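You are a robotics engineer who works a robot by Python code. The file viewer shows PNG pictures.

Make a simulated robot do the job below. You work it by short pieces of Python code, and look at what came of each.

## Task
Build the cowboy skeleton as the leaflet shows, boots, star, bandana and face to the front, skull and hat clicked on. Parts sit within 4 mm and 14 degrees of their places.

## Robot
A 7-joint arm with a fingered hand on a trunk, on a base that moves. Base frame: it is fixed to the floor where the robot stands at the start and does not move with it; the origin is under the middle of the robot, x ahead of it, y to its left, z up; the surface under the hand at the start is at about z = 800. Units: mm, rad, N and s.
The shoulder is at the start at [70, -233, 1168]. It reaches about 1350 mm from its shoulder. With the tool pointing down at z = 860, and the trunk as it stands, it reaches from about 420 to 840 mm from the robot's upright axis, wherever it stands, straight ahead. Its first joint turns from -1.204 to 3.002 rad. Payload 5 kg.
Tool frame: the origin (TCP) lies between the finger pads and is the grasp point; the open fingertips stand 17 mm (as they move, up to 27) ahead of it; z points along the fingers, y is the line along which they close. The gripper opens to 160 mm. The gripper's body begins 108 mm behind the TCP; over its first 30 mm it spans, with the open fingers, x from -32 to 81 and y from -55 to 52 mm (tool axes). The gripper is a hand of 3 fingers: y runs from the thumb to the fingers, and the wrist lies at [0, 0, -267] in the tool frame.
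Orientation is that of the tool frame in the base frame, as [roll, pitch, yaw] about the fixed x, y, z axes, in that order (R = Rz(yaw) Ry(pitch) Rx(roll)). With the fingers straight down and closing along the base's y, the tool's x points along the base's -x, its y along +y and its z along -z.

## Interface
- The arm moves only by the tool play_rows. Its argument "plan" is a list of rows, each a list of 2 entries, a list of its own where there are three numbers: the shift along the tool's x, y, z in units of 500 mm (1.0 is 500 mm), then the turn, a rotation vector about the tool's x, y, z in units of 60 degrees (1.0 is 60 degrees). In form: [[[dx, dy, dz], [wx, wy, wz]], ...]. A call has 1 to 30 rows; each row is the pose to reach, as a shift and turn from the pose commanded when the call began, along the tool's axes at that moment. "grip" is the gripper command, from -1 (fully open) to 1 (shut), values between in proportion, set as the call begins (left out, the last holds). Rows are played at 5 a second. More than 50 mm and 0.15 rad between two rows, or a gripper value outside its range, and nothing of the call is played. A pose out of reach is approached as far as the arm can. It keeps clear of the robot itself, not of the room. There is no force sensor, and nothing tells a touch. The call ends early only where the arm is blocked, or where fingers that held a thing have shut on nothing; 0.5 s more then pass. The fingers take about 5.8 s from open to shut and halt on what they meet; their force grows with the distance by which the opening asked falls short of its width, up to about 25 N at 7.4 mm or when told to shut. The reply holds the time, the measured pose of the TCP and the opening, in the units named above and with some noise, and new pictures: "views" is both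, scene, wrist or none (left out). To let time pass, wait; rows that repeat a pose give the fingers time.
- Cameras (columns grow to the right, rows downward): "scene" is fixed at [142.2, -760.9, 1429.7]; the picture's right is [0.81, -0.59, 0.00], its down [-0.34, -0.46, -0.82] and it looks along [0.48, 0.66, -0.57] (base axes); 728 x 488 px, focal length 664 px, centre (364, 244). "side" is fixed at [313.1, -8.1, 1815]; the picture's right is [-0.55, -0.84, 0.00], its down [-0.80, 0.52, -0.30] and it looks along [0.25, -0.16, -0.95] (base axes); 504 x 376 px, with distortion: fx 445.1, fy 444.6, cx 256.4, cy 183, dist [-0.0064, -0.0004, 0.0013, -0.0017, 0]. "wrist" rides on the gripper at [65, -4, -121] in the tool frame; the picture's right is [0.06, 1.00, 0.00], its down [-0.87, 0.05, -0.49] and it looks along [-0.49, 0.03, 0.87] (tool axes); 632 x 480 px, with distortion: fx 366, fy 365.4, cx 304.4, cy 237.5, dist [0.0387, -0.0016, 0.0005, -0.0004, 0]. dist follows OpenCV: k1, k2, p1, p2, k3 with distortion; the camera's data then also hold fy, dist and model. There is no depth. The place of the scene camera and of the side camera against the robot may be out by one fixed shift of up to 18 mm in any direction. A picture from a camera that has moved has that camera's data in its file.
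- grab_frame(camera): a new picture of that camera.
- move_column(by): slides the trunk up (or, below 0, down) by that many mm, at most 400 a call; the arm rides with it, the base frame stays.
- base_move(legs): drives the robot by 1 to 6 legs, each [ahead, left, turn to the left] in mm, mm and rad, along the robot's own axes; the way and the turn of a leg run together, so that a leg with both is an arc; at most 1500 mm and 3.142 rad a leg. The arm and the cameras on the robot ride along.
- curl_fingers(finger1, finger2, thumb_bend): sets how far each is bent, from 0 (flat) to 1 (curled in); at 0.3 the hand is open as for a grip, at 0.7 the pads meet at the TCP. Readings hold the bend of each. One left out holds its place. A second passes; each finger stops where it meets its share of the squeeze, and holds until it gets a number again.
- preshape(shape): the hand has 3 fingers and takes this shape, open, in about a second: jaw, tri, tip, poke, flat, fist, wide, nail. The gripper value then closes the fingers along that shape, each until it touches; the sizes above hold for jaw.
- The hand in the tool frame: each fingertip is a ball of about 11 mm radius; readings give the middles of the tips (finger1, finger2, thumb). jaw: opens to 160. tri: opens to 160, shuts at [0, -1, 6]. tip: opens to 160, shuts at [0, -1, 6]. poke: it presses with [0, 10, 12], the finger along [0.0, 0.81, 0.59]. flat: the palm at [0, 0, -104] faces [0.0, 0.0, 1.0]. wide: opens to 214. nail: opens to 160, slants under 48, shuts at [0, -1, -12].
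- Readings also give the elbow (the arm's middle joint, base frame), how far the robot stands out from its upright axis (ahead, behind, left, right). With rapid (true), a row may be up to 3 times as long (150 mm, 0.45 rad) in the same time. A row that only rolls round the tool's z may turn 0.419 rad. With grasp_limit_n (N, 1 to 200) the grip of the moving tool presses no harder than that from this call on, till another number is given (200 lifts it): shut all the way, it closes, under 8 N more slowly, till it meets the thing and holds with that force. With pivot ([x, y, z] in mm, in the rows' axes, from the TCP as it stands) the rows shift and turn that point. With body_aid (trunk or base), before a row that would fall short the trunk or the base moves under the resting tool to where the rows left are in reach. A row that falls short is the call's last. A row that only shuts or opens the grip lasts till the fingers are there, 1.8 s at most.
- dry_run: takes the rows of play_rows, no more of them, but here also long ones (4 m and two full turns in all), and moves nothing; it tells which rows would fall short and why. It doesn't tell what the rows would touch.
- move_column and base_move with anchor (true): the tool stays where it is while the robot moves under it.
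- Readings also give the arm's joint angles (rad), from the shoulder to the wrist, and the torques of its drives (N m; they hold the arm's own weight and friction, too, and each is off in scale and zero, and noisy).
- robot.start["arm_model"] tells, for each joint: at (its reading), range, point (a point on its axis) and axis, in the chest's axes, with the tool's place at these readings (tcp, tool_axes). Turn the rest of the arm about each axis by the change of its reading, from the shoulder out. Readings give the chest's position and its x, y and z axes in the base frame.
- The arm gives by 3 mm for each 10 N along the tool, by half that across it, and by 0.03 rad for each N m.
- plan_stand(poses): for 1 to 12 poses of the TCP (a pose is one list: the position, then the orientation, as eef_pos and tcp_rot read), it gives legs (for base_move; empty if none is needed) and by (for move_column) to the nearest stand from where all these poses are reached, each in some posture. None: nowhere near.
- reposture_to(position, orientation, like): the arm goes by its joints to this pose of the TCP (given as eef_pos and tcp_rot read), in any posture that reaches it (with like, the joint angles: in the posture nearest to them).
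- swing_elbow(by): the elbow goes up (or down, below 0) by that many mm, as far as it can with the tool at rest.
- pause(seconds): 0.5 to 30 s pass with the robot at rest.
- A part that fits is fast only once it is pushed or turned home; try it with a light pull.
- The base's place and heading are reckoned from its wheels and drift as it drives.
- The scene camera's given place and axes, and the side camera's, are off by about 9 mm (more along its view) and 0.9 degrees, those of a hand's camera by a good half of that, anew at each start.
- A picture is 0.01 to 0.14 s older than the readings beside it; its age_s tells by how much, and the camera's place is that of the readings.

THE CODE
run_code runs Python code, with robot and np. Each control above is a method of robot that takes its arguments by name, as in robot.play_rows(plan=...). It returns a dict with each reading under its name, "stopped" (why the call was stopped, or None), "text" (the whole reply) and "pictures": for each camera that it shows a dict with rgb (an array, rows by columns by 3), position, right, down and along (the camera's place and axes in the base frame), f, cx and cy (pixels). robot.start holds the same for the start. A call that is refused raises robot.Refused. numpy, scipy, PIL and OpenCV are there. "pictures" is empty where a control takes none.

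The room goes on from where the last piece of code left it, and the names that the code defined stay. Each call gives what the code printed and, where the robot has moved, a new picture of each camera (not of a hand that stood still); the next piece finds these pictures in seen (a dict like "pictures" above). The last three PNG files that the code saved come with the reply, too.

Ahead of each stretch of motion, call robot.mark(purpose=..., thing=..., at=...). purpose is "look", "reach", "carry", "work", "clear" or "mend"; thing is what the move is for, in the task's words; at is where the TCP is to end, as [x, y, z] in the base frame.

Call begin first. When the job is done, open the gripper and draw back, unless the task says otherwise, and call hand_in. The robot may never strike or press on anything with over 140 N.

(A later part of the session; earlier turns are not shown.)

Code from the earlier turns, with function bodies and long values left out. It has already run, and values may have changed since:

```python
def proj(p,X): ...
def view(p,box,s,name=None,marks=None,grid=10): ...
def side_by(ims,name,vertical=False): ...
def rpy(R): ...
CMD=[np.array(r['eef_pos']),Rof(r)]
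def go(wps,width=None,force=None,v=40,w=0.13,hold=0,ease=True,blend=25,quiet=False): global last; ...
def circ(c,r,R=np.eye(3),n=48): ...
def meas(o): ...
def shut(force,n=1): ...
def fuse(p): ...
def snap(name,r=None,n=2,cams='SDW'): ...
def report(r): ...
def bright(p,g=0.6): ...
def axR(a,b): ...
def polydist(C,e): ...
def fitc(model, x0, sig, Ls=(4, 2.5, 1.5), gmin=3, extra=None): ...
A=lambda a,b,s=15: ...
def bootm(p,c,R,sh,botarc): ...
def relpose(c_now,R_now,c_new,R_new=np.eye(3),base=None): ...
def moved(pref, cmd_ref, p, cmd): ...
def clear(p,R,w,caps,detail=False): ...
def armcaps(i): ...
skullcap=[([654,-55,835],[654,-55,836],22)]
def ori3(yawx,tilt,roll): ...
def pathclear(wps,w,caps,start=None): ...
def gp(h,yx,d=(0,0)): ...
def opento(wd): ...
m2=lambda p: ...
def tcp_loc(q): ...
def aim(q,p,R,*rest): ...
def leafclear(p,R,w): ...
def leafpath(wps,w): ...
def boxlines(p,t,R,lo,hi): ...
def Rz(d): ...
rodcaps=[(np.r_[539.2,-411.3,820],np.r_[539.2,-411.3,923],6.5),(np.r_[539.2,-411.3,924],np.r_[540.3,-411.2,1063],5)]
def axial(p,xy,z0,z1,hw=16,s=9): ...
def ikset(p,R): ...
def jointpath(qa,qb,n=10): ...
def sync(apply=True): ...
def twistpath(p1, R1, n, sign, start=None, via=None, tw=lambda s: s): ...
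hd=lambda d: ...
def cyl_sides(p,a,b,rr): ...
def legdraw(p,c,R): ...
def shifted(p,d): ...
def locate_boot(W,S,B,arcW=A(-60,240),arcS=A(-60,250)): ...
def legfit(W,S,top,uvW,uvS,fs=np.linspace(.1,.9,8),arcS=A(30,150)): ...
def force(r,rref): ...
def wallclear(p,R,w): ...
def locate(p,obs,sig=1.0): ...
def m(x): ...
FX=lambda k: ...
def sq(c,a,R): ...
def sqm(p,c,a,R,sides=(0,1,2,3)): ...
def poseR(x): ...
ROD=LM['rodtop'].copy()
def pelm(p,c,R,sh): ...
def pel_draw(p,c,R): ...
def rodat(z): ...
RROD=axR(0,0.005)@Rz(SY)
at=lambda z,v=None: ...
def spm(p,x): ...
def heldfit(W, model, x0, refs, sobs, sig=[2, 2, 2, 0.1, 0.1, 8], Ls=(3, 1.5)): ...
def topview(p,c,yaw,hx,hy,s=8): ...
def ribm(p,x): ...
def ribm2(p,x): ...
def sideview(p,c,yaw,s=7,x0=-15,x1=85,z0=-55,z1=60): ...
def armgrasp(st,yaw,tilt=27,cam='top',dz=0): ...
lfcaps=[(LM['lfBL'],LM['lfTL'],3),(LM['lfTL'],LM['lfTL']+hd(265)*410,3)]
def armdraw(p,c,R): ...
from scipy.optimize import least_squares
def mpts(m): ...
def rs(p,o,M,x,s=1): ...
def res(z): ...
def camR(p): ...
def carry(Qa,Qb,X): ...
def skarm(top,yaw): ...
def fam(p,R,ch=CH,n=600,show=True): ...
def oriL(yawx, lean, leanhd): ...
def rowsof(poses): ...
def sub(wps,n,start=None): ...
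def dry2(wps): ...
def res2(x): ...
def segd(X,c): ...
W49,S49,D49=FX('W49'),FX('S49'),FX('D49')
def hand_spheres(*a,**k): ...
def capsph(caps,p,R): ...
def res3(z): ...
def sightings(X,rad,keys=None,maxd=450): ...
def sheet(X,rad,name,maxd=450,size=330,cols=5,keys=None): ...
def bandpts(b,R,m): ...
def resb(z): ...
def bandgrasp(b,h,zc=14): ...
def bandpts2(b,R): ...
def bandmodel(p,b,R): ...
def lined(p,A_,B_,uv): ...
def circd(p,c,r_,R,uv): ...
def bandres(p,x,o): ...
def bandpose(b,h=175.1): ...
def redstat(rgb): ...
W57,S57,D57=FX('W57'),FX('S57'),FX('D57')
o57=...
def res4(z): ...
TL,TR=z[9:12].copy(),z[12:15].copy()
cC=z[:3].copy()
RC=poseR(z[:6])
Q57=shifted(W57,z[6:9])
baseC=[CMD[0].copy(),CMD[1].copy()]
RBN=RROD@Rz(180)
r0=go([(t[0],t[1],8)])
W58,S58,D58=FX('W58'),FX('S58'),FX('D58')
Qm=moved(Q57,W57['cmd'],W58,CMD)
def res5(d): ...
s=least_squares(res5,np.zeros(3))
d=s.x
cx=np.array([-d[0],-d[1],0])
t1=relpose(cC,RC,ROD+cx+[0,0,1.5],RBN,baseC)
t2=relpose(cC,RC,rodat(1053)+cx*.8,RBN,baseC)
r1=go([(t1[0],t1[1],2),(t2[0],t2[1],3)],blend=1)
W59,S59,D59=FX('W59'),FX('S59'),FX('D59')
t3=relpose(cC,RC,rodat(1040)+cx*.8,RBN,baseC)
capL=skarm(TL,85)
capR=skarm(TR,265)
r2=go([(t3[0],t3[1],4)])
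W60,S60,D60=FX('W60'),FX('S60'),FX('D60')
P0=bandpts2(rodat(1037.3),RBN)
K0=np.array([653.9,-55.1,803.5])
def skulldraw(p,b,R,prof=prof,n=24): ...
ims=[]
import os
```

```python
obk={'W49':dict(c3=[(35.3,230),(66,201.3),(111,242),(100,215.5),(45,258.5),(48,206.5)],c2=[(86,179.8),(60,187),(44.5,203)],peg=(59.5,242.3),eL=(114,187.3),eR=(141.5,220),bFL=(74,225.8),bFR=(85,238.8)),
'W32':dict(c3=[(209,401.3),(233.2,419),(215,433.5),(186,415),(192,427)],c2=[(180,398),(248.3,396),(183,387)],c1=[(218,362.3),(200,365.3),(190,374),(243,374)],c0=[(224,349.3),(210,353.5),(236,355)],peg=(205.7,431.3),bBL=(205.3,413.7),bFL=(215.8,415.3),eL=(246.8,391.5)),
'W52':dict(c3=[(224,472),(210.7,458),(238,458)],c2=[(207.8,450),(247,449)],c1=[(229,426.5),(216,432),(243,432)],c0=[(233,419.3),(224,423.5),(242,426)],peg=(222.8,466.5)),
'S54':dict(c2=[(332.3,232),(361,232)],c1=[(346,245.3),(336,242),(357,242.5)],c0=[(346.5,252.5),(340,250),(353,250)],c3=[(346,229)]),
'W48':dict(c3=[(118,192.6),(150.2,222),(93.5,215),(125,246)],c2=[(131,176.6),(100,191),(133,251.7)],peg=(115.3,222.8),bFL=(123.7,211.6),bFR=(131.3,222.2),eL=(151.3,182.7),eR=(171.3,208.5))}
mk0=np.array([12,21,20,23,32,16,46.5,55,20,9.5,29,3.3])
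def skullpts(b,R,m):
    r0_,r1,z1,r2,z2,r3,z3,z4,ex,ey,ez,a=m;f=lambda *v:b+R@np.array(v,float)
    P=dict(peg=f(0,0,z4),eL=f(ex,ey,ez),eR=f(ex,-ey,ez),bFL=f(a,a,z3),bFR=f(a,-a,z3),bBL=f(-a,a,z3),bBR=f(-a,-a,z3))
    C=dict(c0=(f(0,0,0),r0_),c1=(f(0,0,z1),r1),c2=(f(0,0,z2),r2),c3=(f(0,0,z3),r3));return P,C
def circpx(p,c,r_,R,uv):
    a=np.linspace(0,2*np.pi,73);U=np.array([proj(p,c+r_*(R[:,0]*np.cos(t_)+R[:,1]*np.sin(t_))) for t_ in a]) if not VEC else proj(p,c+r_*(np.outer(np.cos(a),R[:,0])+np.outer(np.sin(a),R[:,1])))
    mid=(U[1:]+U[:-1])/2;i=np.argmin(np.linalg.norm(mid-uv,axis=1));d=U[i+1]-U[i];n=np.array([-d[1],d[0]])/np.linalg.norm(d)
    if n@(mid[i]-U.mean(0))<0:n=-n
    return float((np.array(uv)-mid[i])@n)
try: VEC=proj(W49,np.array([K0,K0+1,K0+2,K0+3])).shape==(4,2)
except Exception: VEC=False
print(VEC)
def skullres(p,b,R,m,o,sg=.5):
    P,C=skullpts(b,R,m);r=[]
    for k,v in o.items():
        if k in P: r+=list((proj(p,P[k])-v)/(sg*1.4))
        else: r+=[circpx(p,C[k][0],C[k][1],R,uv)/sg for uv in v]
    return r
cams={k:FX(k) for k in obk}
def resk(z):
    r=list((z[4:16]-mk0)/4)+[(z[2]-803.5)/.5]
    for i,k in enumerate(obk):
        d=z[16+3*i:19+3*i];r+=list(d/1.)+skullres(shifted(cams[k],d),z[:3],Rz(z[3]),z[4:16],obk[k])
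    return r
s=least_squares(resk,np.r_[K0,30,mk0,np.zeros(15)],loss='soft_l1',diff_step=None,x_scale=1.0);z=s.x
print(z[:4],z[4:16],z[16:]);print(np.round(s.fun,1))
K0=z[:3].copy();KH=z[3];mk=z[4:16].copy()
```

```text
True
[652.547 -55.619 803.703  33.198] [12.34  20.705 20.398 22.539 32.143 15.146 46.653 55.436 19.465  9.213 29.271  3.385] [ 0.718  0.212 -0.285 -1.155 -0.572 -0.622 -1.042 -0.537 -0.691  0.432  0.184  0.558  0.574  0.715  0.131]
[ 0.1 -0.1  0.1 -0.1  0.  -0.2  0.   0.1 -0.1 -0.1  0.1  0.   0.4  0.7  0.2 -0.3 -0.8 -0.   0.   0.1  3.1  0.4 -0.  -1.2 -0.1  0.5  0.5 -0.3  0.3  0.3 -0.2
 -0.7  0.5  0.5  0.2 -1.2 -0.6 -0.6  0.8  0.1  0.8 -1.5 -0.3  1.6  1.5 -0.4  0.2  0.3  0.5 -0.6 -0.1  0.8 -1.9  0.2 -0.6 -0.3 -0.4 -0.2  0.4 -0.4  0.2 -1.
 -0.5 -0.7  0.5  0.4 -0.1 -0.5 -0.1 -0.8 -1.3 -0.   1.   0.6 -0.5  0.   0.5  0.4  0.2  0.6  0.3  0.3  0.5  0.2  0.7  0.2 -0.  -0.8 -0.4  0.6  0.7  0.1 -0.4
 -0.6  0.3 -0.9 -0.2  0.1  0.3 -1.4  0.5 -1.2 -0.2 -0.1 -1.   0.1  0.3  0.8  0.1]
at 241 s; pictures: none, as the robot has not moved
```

```python
EXTRA=[]
def skullgrasp(b,h,zc=32.8):
    R=ori3(h+70,0,-1.5);return (b+[0,0,zc]-R@np.array([0,2.0,6.2]),R)
gk=skullgrasp(K0,KH);gkp=skullgrasp(rodat(1050.6),175.1);print(gk[0],gkp[0])
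p0,R0=CMD[0].copy(),CMD[1].copy()
upw=(p0+[1,0,50],R0,16)
wps=[(np.array([630,-345,1122.]),oriL(150,8,250)),(np.array([650,-110,990.]),oriL(112,6,250)),(gk[0]+[0,0,48],gk[1],25)]
c1=pathclear(wps,60,capL+capR+rodcaps,start=upw[:2]);c2=pathclear(wps+[gk],60,lfcaps+armcaps(2)[-1:],start=upw[:2]);c3=pathclear(wps,60,skullcap,start=upw[:2]);print(c1,c2,c3)
txt=robot.dry_run(plan=rowsof(sub([upw]+wps+[gk],6)))['text'];print(txt)
assert txt.startswith('every') and c1[0]>15 and c2[0]>15
robot.mark(purpose='clear',thing='bandana',at=[float(v) for v in upw[0]])
opento(25)
r=go([upw]);snap('61',r)
robot.mark(purpose='reach',thing='skull',at=[float(v) for v in gk[0]])
r=go(wps,width=60,force=18)
snap('62',r);W62,S62,D62=FX('W62'),FX('S62'),FX('D62')
view(S62,(410,220,510,305),11,'s.png',marks=[proj(S62,v) for v in P0.values()])
def skullmarks(p,b,R,cs=('c0','c1','c2','c3'),n=20):
    P,C=skullpts(b,R,mk);return [proj(p,v) for v in P.values()]+[proj(p,v) for k in cs for v in circ(C[k][0],C[k][1],R,n=n)]
view(W62,(230,100,390,260),6,'w.png',marks=skullmarks(W62,K0,Rz(KH)))
```

```text
[650.442 -56.113 842.649] [ 542.043 -412.015 1089.546]
(20.5, 3, array([  0. , -66.6, -56.2,  17. ]), array([ 638.794, -241.673, 1063.961])) (26.0, 2, array([-15. ,  56.1, -13.9,  13.5]), array([650.442, -56.113, 842.649])) (30.7, 0, array([15. , 40.4,  6.3, 10.7]), array([650.442, -56.113, 890.649]))
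every row is in reach
fingertips at the last pose, as now bent (base frame): [[666.0, -38.0, 837.0], [668.0, -68.0, 837.0], [632.0, -61.0, 838.0]]
t 242.1 pos [541.9, -412.7, 1060.8] err [1.312 0.038 1.594] mrad [-4.  0. -2.] w 25.1 stopped None
   q [0.82, 1.983, -1.36, 1.827, -0.913, 0.183, 0.993] elbow [172.4, -600.6, 1634.8] tq [0.47, 35.61, 14.85, -0.85, 0.86, -0.13, -0.5] trunk 50.0
t 243.6 pos [543.7, -413.7, 1108.8] err [ 2.112 -0.962 -0.406] mrad [-4.  0. -2.] w 25.7 stopped None
   q [0.833, 2.021, -1.283, 1.845, -0.997, 0.218, 0.991] elbow [156.5, -608.0, 1653.0] tq [-1.05, 34.61, 15.57, -1.35, 0.95, -0.06, -0.5] trunk 50.0
tips [[14.8, 23.4, 6.5], [-15.4, 21.3, 5.9], [0.2, -23.7, 5.6]] cam tcp err [ 1.027 -0.418 -0.929] [-2.827  0.48  -0.186]
t 247.5 pos [651.5, -56.4, 891.7] err [ 1.058 -0.287  1.051] mrad [ 1. -0. -1.] w 60.0 stopped None
   q [0.838, 1.239, -1.107, 1.489, -1.288, -0.222, 2.258] elbow [389.6, -384.9, 1368.9] tq [31.24, 30.68, 16.86, 4.93, 0.64, -0.4, -0.49] trunk 50.0
tips [[15.6, 39.5, 5.9], [-15.8, 40.9, 6.2], [0.1, -42.2, 4.9]] cam tcp err [ 0.603 -1.423  0.228] [ 3.532  1.569 -1.834]
at 247 s; pictures: scene, wrist, side, s.png, w.png
```

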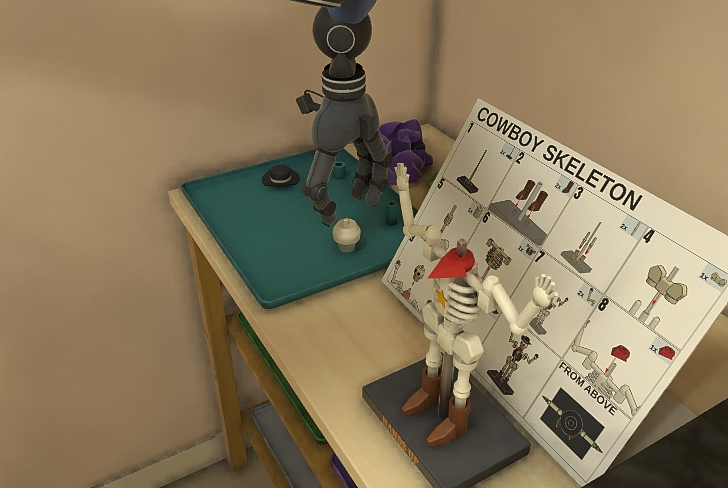

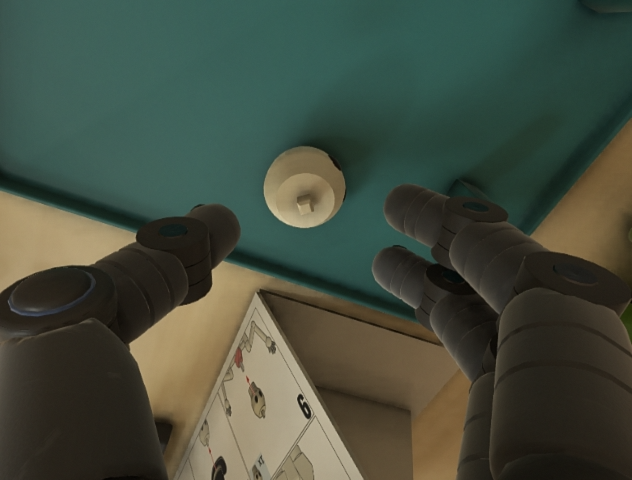

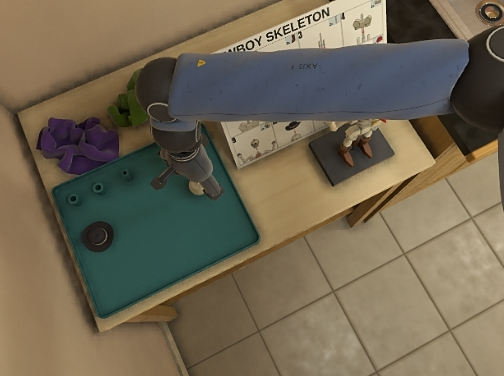

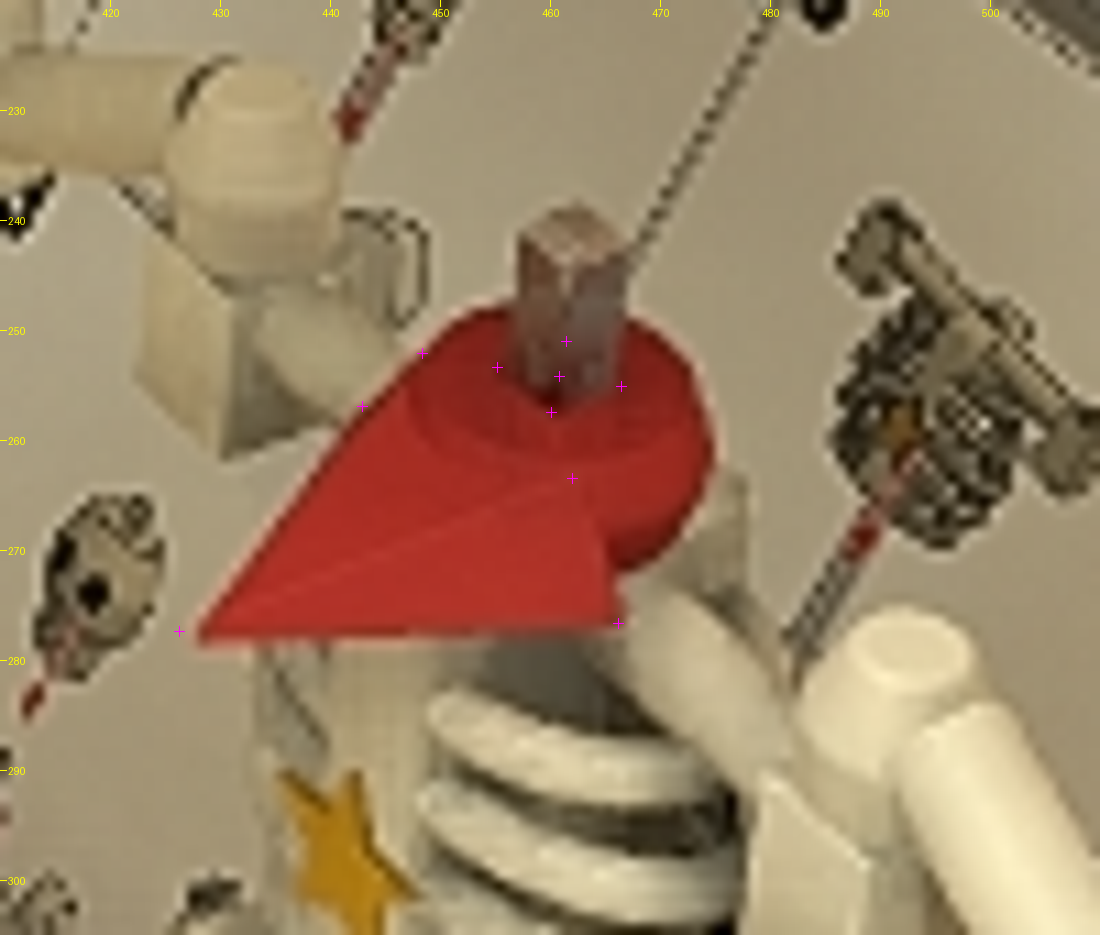

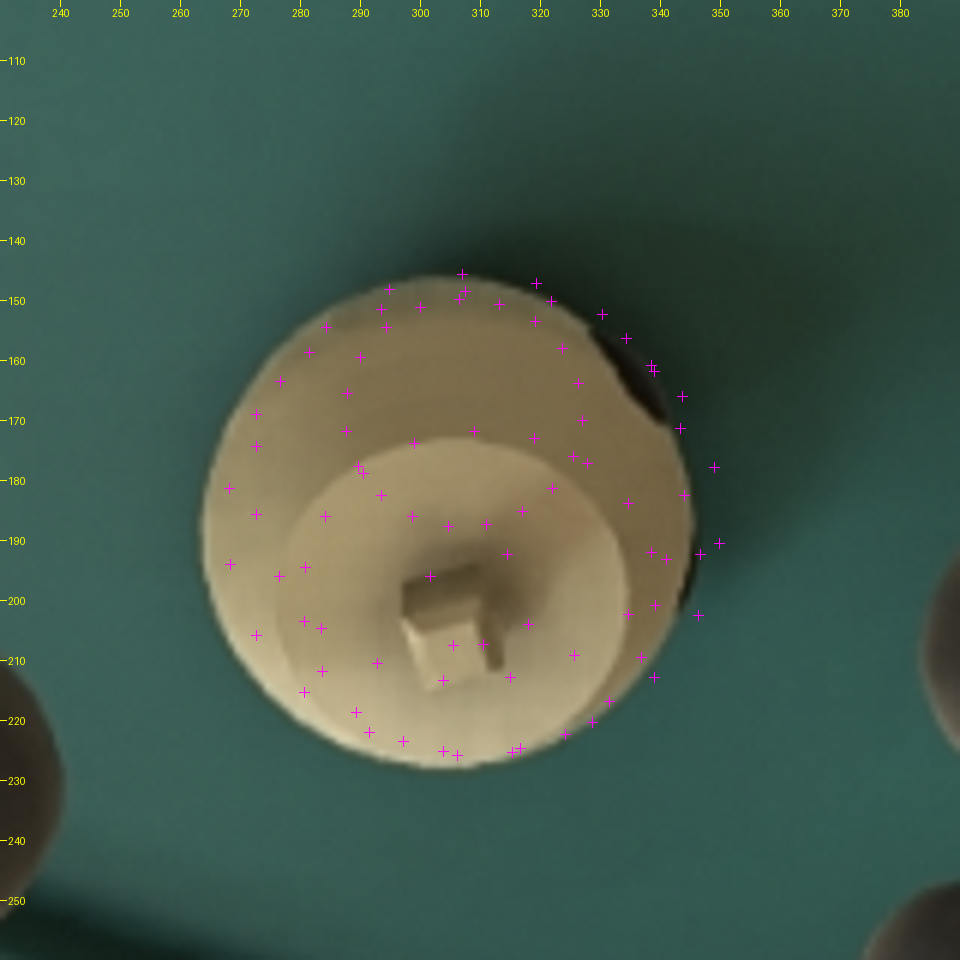

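```python
o62=dict(c2=[(263.5,187),(345.7,187),(304,228.2),(275,214.5)],c1=[(304,145.7),(285,151.5)],c3=[(306,172.7),(334.8,199),(275.8,200)],bBL=(297,197.2),bFL=(310,193.5),peg=(305.2,208.8),eL=(335,163))
s=least_squares(lambda z:skullres(shifted(W62,z[:3]),K0,Rz(z[3]),mk,o62)+list(z[:3]/[2,2,.8])+[(z[3]-KH)/1.],[0,0,0,KH]);print(s.x,np.round(s.fun,1))
Q62=shifted(W62,s.x[:3]);KH=s.x[3];gk=skullgrasp(K0,KH,32.0)
t=aim(Q62,gk[0],gk[1]);print(t[0],gk[0]);assert np.linalg.norm(t[0]-gk[0])<4.5
r=go([(t[0],t[1],16)])
r=shut(18,2)
snap('63',r);W63,S63,D63=FX('W63'),FX('S63'),FX('D63')
view(bright(W63,.8),(220,140,400,320),6,'w.png')
view(S63,(310,195,390,265),12,'s.png',marks=skullmarks(S63,K0,Rz(KH),cs=('c0','c3'),n=12))
```

```text
[ 2.251  0.848 -0.982 32.985] [-0.4 -0.5  3.3 -1.   1.6  0.6  0.5 -0.2 -0.2  0.2 -0.1 -0.1  0.1  0.8 -0.3 -0.3 -0.   1.1  0.4 -1.2 -0.2]
[647.359 -56.099 842.187] [650.441 -56.105 841.849]
t 249.0 pos [647.8, -57.5, 841.6] err [ 0.441 -1.401 -0.587] mrad [5. 1. 1.] w 60.0 stopped None
   q [0.787, 1.208, -1.119, 1.442, -1.216, -0.234, 2.224] elbow [388.3, -375.9, 1349.1] tq [31.68, 32.41, 16.14, 5.72, 0.58, -0.44, -0.47] trunk 50.0
t 251.0 pos [649.1, -58.3, 841.3] err [ 1.741 -2.201 -0.887] mrad [ 5. -1.  0.] w 35.2 stopped None
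   q [0.785, 1.208, -1.119, 1.442, -1.215, -0.234, 2.224] elbow [388.3, -375.9, 1349.1] tq [31.5, 32.62, 16.02, 5.84, 0.48, -0.31, -0.43] trunk 50.0
tips [[15.3, 28.2, 6.8], [-15.2, 27.5, 6.6], [-0.8, -29.0, 4.1]] cam tcp err [ 0.856 -1.993 -1.418] [ 5.206 -0.3    1.327]
at 251 s; pictures: scene, wrist, side, w.png, s.png
```

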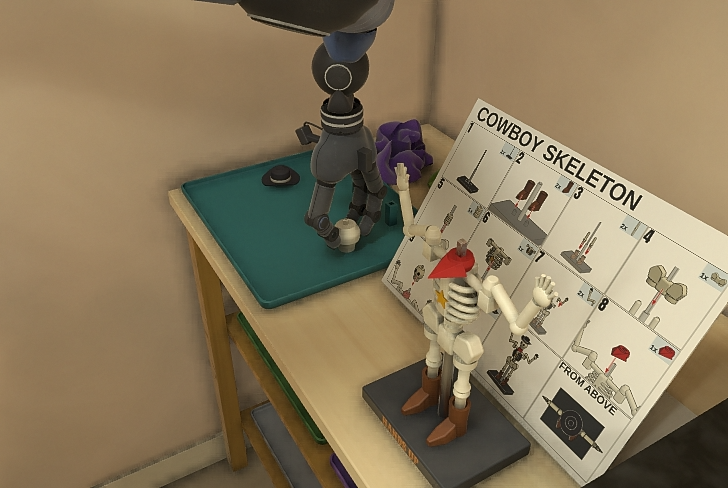

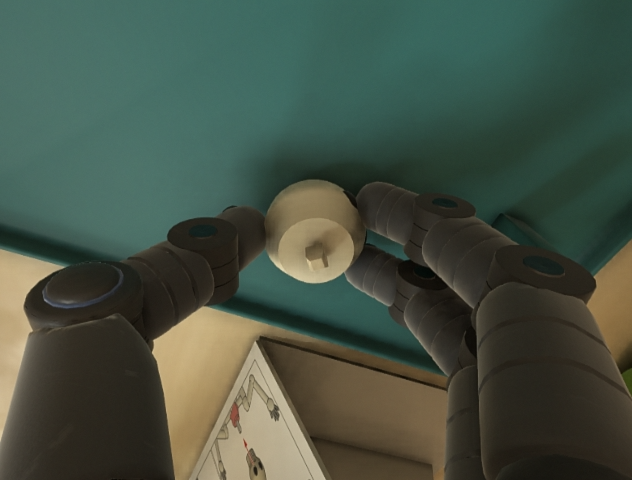

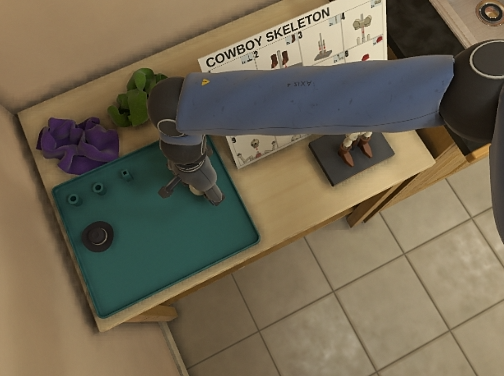

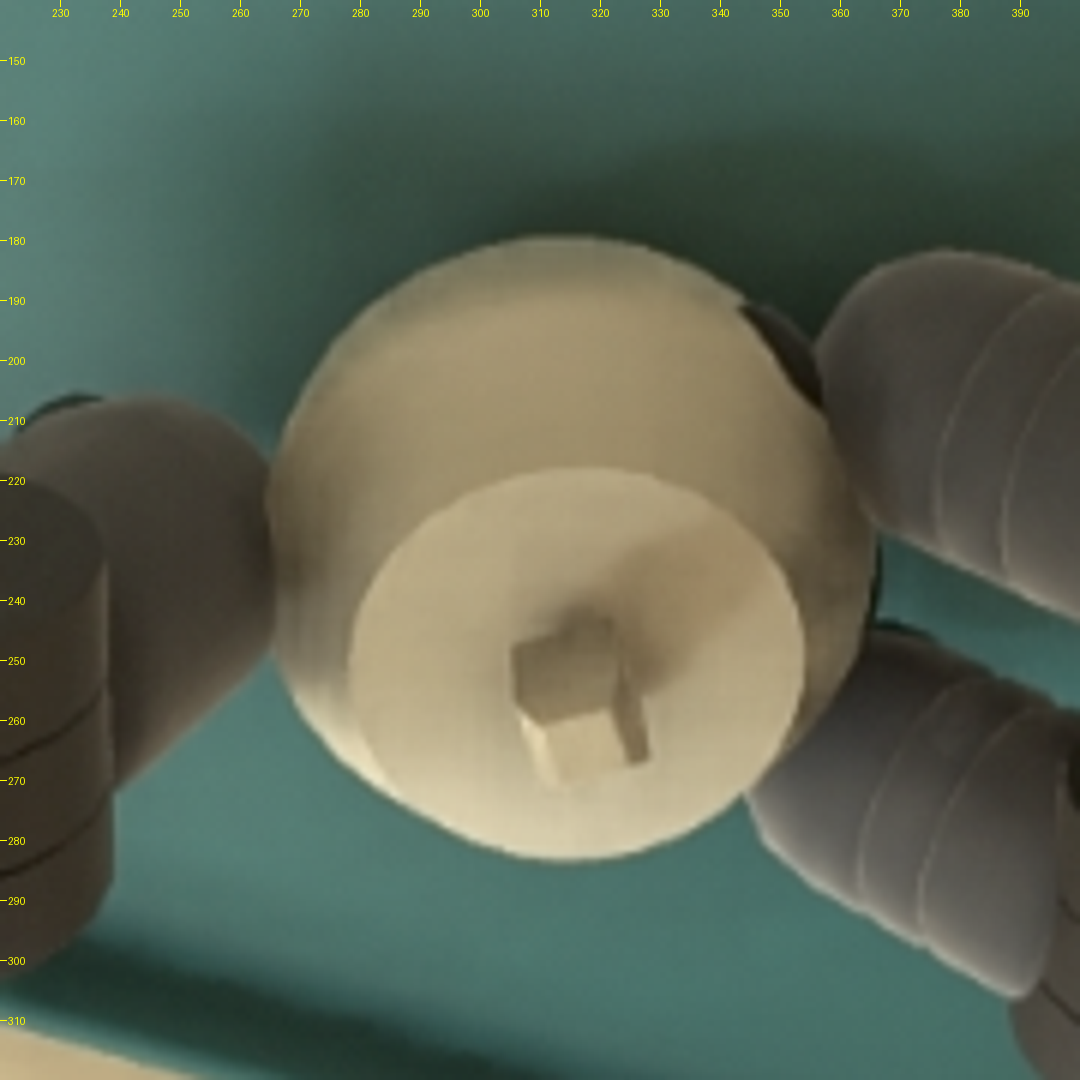

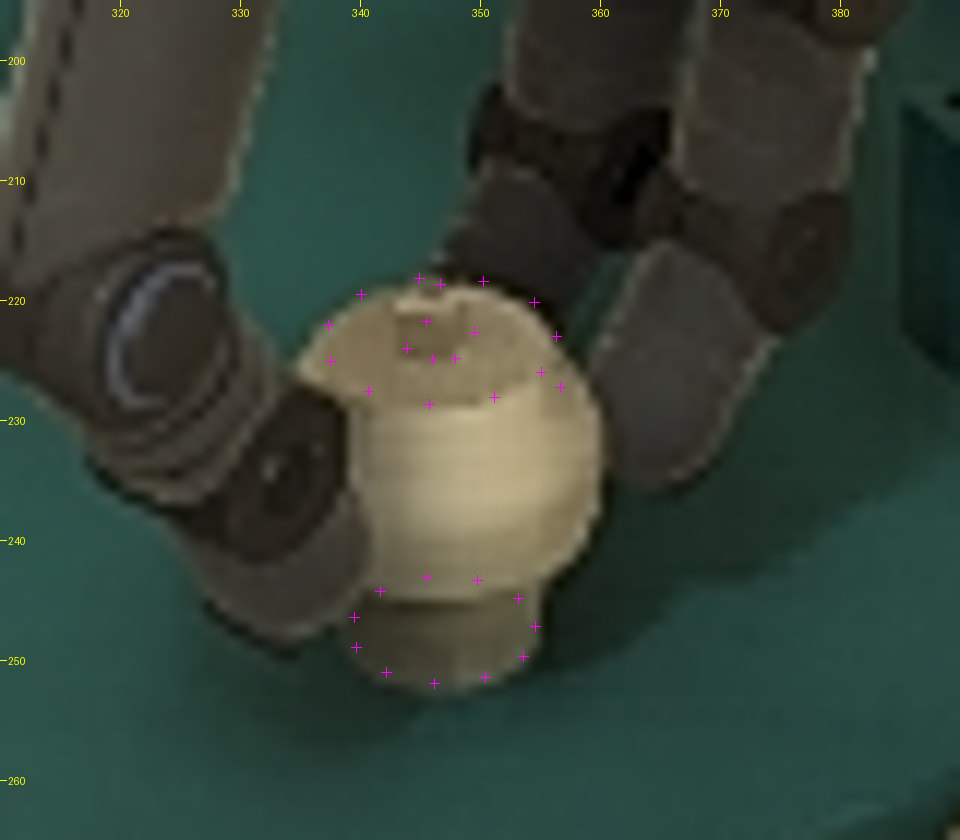

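```python
o63=dict(c2=[(366,230),(272,262)],c1=[(314,178.7),(290,185.5),(335,184)],c3=[(317,217.6),(354.3,250),(278,251),(315,283.6)],bBL=(305.2,247.8),bFL=(322,242.7),peg=(317.3,264.7),eL=(351,198.5))
s=least_squares(lambda z:skullres(shifted(W63,z[:3]),K0,Rz(z[3]),mk,o63)+list(z[:3]/[2,2,1.5])+[(z[3]-KH)/1.],[0,0,0,KH]);print(s.x,np.round(s.fun,1))
pt,Rt=tcp_loc(shifted(W63,s.x[:3]));offK=Rt.T@(K0-pt);RtK=Rt.T@Rz(s.x[3]);print(offK)
def skullpose(b,h=175.1):
    R=Rz(h)@RtK.T;return (b-R@offK,R)
EXTRA=capsph([(K0+[0,0,28],K0+[0,0,30],23)]+[(v,v+[0,0,8],4) for v in circ(K0+[0,0,4],9,n=8)],pt,Rt)
hov=skullpose(ROD+[-1.5,1,14]);endk=skullpose(rodat(1050.6))
p0,R0=CMD[0].copy(),CMD[1].copy()
cw=[(p0+[0,0,18],R0,9),(p0+[0,-5,70],R0,24),(np.array([645,-170,1040.]),oriL(165,8,250)),(np.array([635,-335,1135.]),oriL(222,7,250)),(hov[0]+[22,4,12],hov[1],25),(hov[0],hov[1],12)]
c1=pathclear(cw,36,capL+capR);c2=pathclear(cw,36,rodcaps);c3=pathclear(cw,36,lfcaps);print(c1,c2,c3)
txt=robot.dry_run(plan=rowsof(sub(cw+[endk],4)))['text'];print(txt)
assert txt.startswith('every') and c1[0]>15 and c2[0]>10 and c3[0]>15
robot.mark(purpose='carry',thing='skull',at=[float(v) for v in endk[0]])
r0=go(cw)
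snap('64',r0);W64,S64,D64=FX('W64'),FX('S64'),FX('D64')
view(W64,(200,60,440,320),5,'w.png',marks=o63['c2']+o63['c1']+o63['c3']+[o63[k] for k in ('bBL','bFL','peg','eL')]+[proj(W64,TL),proj(W64,TR)])
view(S64,(410,160,530,280),10,'s.png',marks=skullmarks(S64,ROD+[0,0,14],RBN,cs=('c0','c3'),n=12))
view(D64,(330,40,430,140),10,'d.png')
```

```text
[ 2.179  1.09  -0.238 34.924] [-1.1  2.8  0.4 -1.2 -0.7  1.3  0.4 -1.5  0.6 -0.4  0.2 -0.8  0.6 -0.6  0.5  1.   1.6  1.1  0.5 -0.2  1.9]
[ 0.972  0.958 37.142]
(41.4, 0, array([-7.145,  4.939, 33.234,  4.   ]), array([ 540.947, -410.066, 1117.598])) (13.7, 1, array([-0.983, -7.709, 32.892,  4.   ]), array([ 540.947, -410.066, 1117.598])) (66.4, 0, array([-15.   ,  28.452,   5.935,  10.7  ]), array([ 646.239, -112.808,  972.876]))
every row is in reach
fingertips at the last pose, as now bent (base frame): [[511.0, -412.0, 1081.0], [526.0, -386.0, 1082.0], [569.0, -424.0, 1083.0]]
t 257.1 pos [542.1, -411.0, 1116.9] err [ 1.153 -0.934 -0.698] mrad [-3.  3. -5.] w 34.8 stopped None
   q [0.812, 1.955, -1.183, 1.805, -1.203, 0.197, -0.414] elbow [187.3, -592.2, 1632.9] tq [3.31, 36.86, 15.99, -0.94, 0.31, -0.21, -0.54] trunk 50.0
tips [[15.3, 28.0, 5.9], [-15.2, 27.5, 6.6], [-0.5, -28.9, 5.3]] cam tcp err [ 1.408 -1.684  0.191] [-1.185  1.877 -3.698]
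at 257 s; pictures: scene, wrist, side, w.png, s.png, d.png
```

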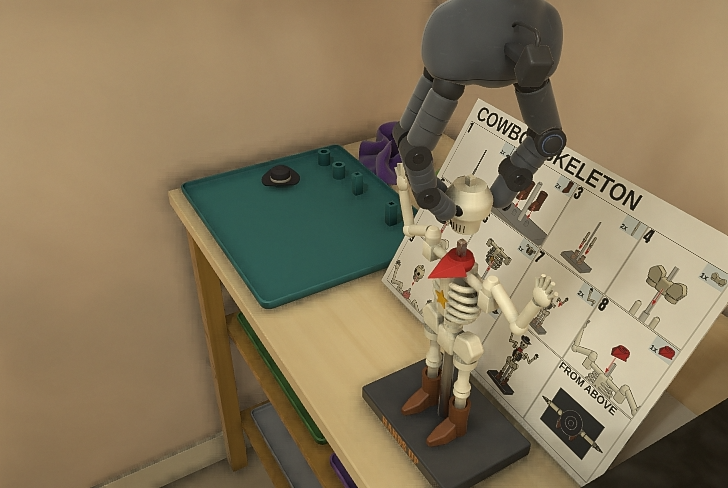

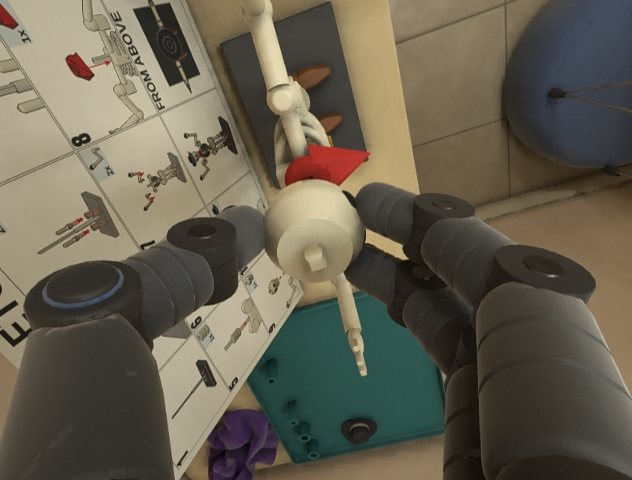

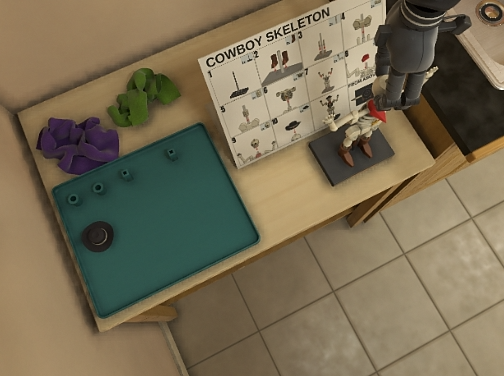

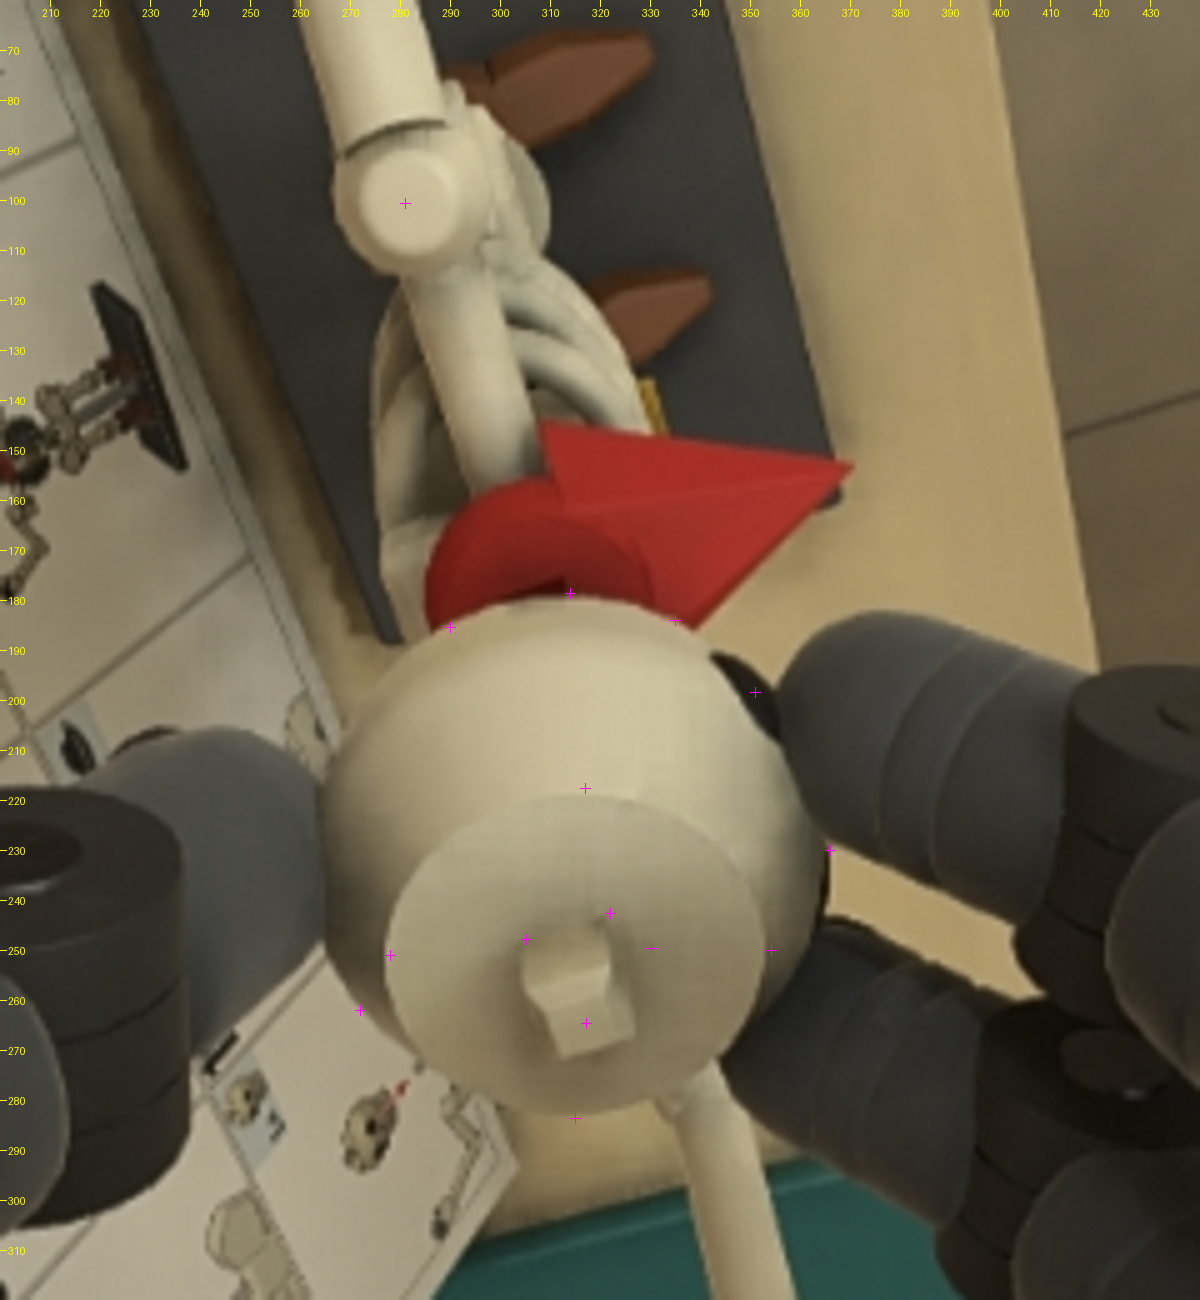

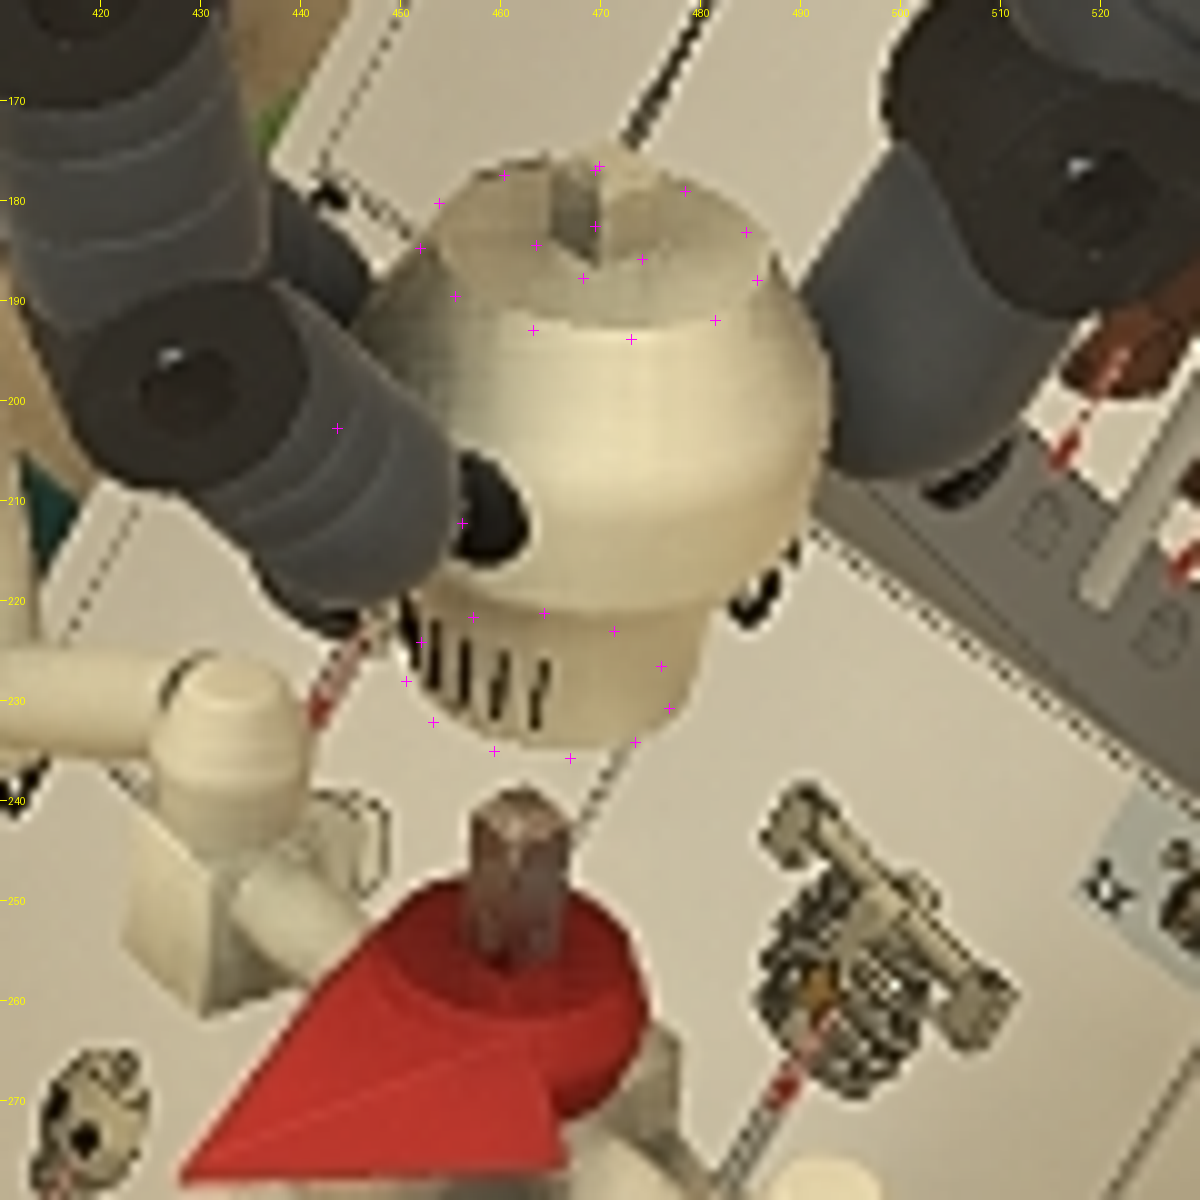

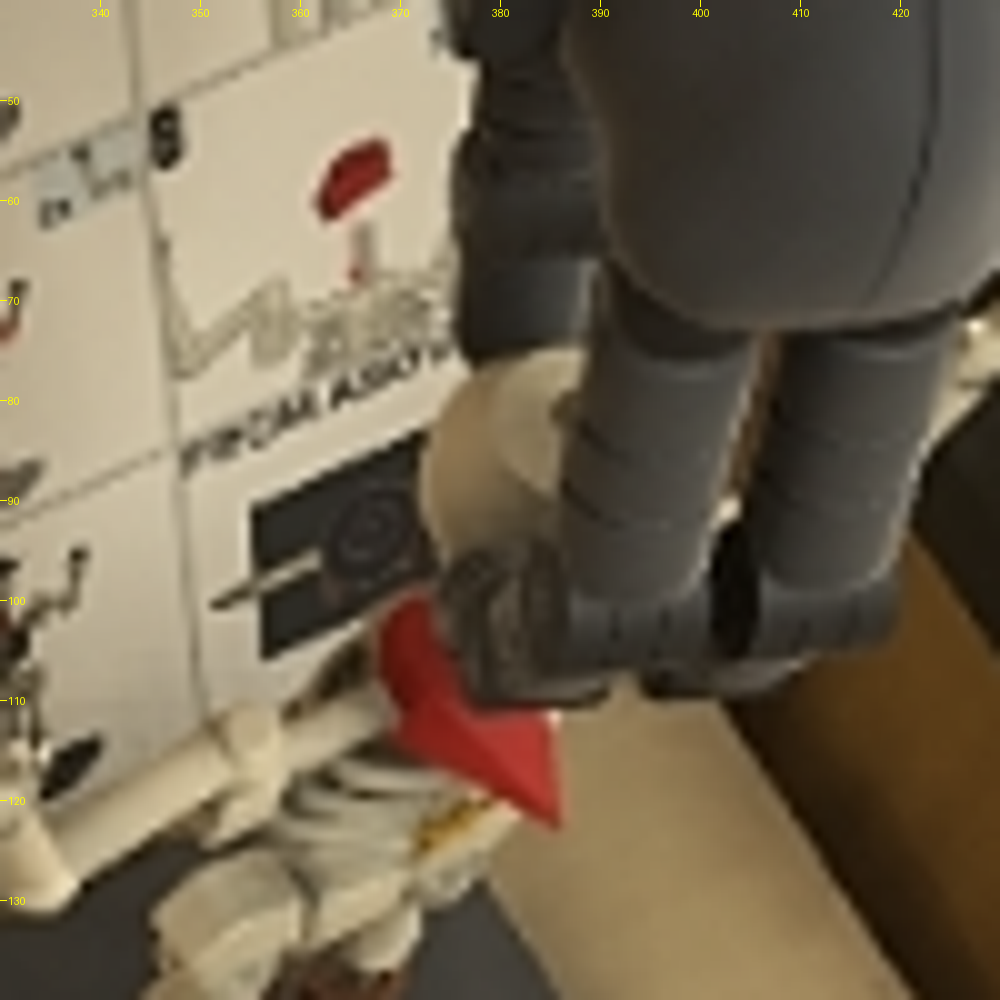

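```python
o64=dict(c1=[(313,178.6),(290,185.3),(335,184.3)],c2=[(365,230),(271.3,262)],c3=[(316,218.7),(353,251),(276.8,252),(315,283.2)],bBL=(304,249),bFL=(320.7,243.8),peg=(316.3,265.3),eL=(350.3,198.5))
s64=dict(c0=[(466,234.9),(457,232.6),(476,232.6)],c1=[(468,221),(482,218)],c2=[(493.4,201)],c3=[(471,192.6),(453,184),(461,176)],bFL=(469.8,186.4),bFR=(465,183),eL=(457.8,211))
d64=dict(c2=[(372,88)],c3=[(379.4,82)])
ob64=dict(tip=(371.3,153.2),cl=(307.7,143.7),ul=(313.7,163.5),h1=(312.5,175.2),e_cr=[(339,185.5)])
sb64=dict(tip=(427.7,278.6),cl=(466.7,276.8),h1=(460.4,257.3))
def res6(z):
    x=z[:6];q=shifted(W64,z[6:9]);xb=z[9:15];R=poseR(x)
    r=skullres(q,x[:3],R,mk,o64)+skullres(S64,x[:3],R,mk,s64)+skullres(D64,x[:3],R,mk,d64)+list(z[6:9]/1.5)
    r+=list((proj(q,TR)-[281.3,100.3])/.8)+bandres(q,xb,ob64)+bandres(S64,xb,sb64)+list((xb[:3]-rodat(1037.3))/[.35,.35,.6])+list(xb[3:5]/.015)
    return r
s=least_squares(res6,np.r_[ROD+[0,0,14],0,0,175,0,0,0,rodat(1037.3),0,0,178],loss='soft_l1');z=s.x
print(z[:3]-ROD,z[3:6],z[6:9],z[9:12]-rodat(1037.3),z[12:]);print(np.round(s.fun,1))
print(np.sqrt(np.diag(np.linalg.inv(s.jac.T@s.jac)))[:6])
cK=z[:3].copy();RK=poseR(z[:6]);Q64=shifted(W64,z[6:9]);XB=z[9:15].copy();print(RK[:,2],RROD[:,2])
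```

```text
[ 0.487 -1.577 16.012] [ -0.012  -0.009 175.841] [-0.054 -0.644  1.965] [ 0.448  0.365 -0.214] [ -0.011   0.002 176.616]
[ 0.9 -1.9  0.3 -0.6  1.2  0.2 -0.5 -0.8 -1.  -0.  -0.4 -0.3 -0.4  0.2  0.5 -0.7  0.8  0.4  0.4 -0.  -0.1 -2.2 -0.2  0.2 -0.2  0.6 -0.7  0.1 -0.8  0.4 -0.1
  0.4  3.3  0.6 -0.  -0.4  1.3  0.5  1.2 -0.5 -0.4  0.1 -0.1 -0.5 -3.7  0.6 -0.4  0.4 -1.3 -1.3  0.3 -1.  -0.3 -0.   1.3  1.  -0.4 -0.8  0.1]
[0.492 0.509 0.36  0.009 0.009 1.068]
[-0.009  0.012  1.   ] [0.005 0.    1.   ]
at 257 s; pictures: none, as the robot has not moved
```

```python
baseK=[CMD[0].copy(),CMD[1].copy()]
t=relpose(cK,RK,ROD+[0.15,0.1,2.5],RBN,baseK)
r0=go([(t[0],t[1],7)])
snap('65',r0);W65,S65,D65=FX('W65'),FX('S65'),FX('D65')
Qm=moved(Q64,W64['cmd'],W65,CMD);Pb=bandpts2(XB[:3],poseR(XB))
view(W65,(240,70,400,220),7,'w.png',marks=o64['c1']+[proj(Qm,TR)]+[proj(Qm,Pb[k]) for k in ('tip','cl','ul')])
view(S65,(420,175,510,275),12,'s.png',marks=skullmarks(S65,ROD+[0,0,2.5],RBN,cs=('c0','c3'),n=12))
view(D65,(360,65,410,125),16,'d.png',marks=skullmarks(D65,ROD+[0,0,2.5],RBN,cs=('c2','c3'),n=16))
```

```text
t 258.0 pos [540.9, -410.0, 1104.6] err [-0.229 -1.183  0.493] mrad [ 1. -2. -0.] w 34.8 stopped None
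   q [0.81, 1.946, -1.206, 1.794, -1.178, 0.208, -0.408] elbow [194.0, -594.0, 1629.2] tq [3.51, 37.34, 15.76, 0.07, 0.37, -0.27, -0.46] trunk 50.0
tips [[15.3, 28.0, 5.9], [-15.2, 27.5, 6.6], [-0.5, -28.9, 5.3]] cam tcp err [ 0.227 -0.174  0.795] [ 2.472 -1.042 -0.608]
at 258 s; pictures: scene, wrist, side, w.png, s.png, d.png
```

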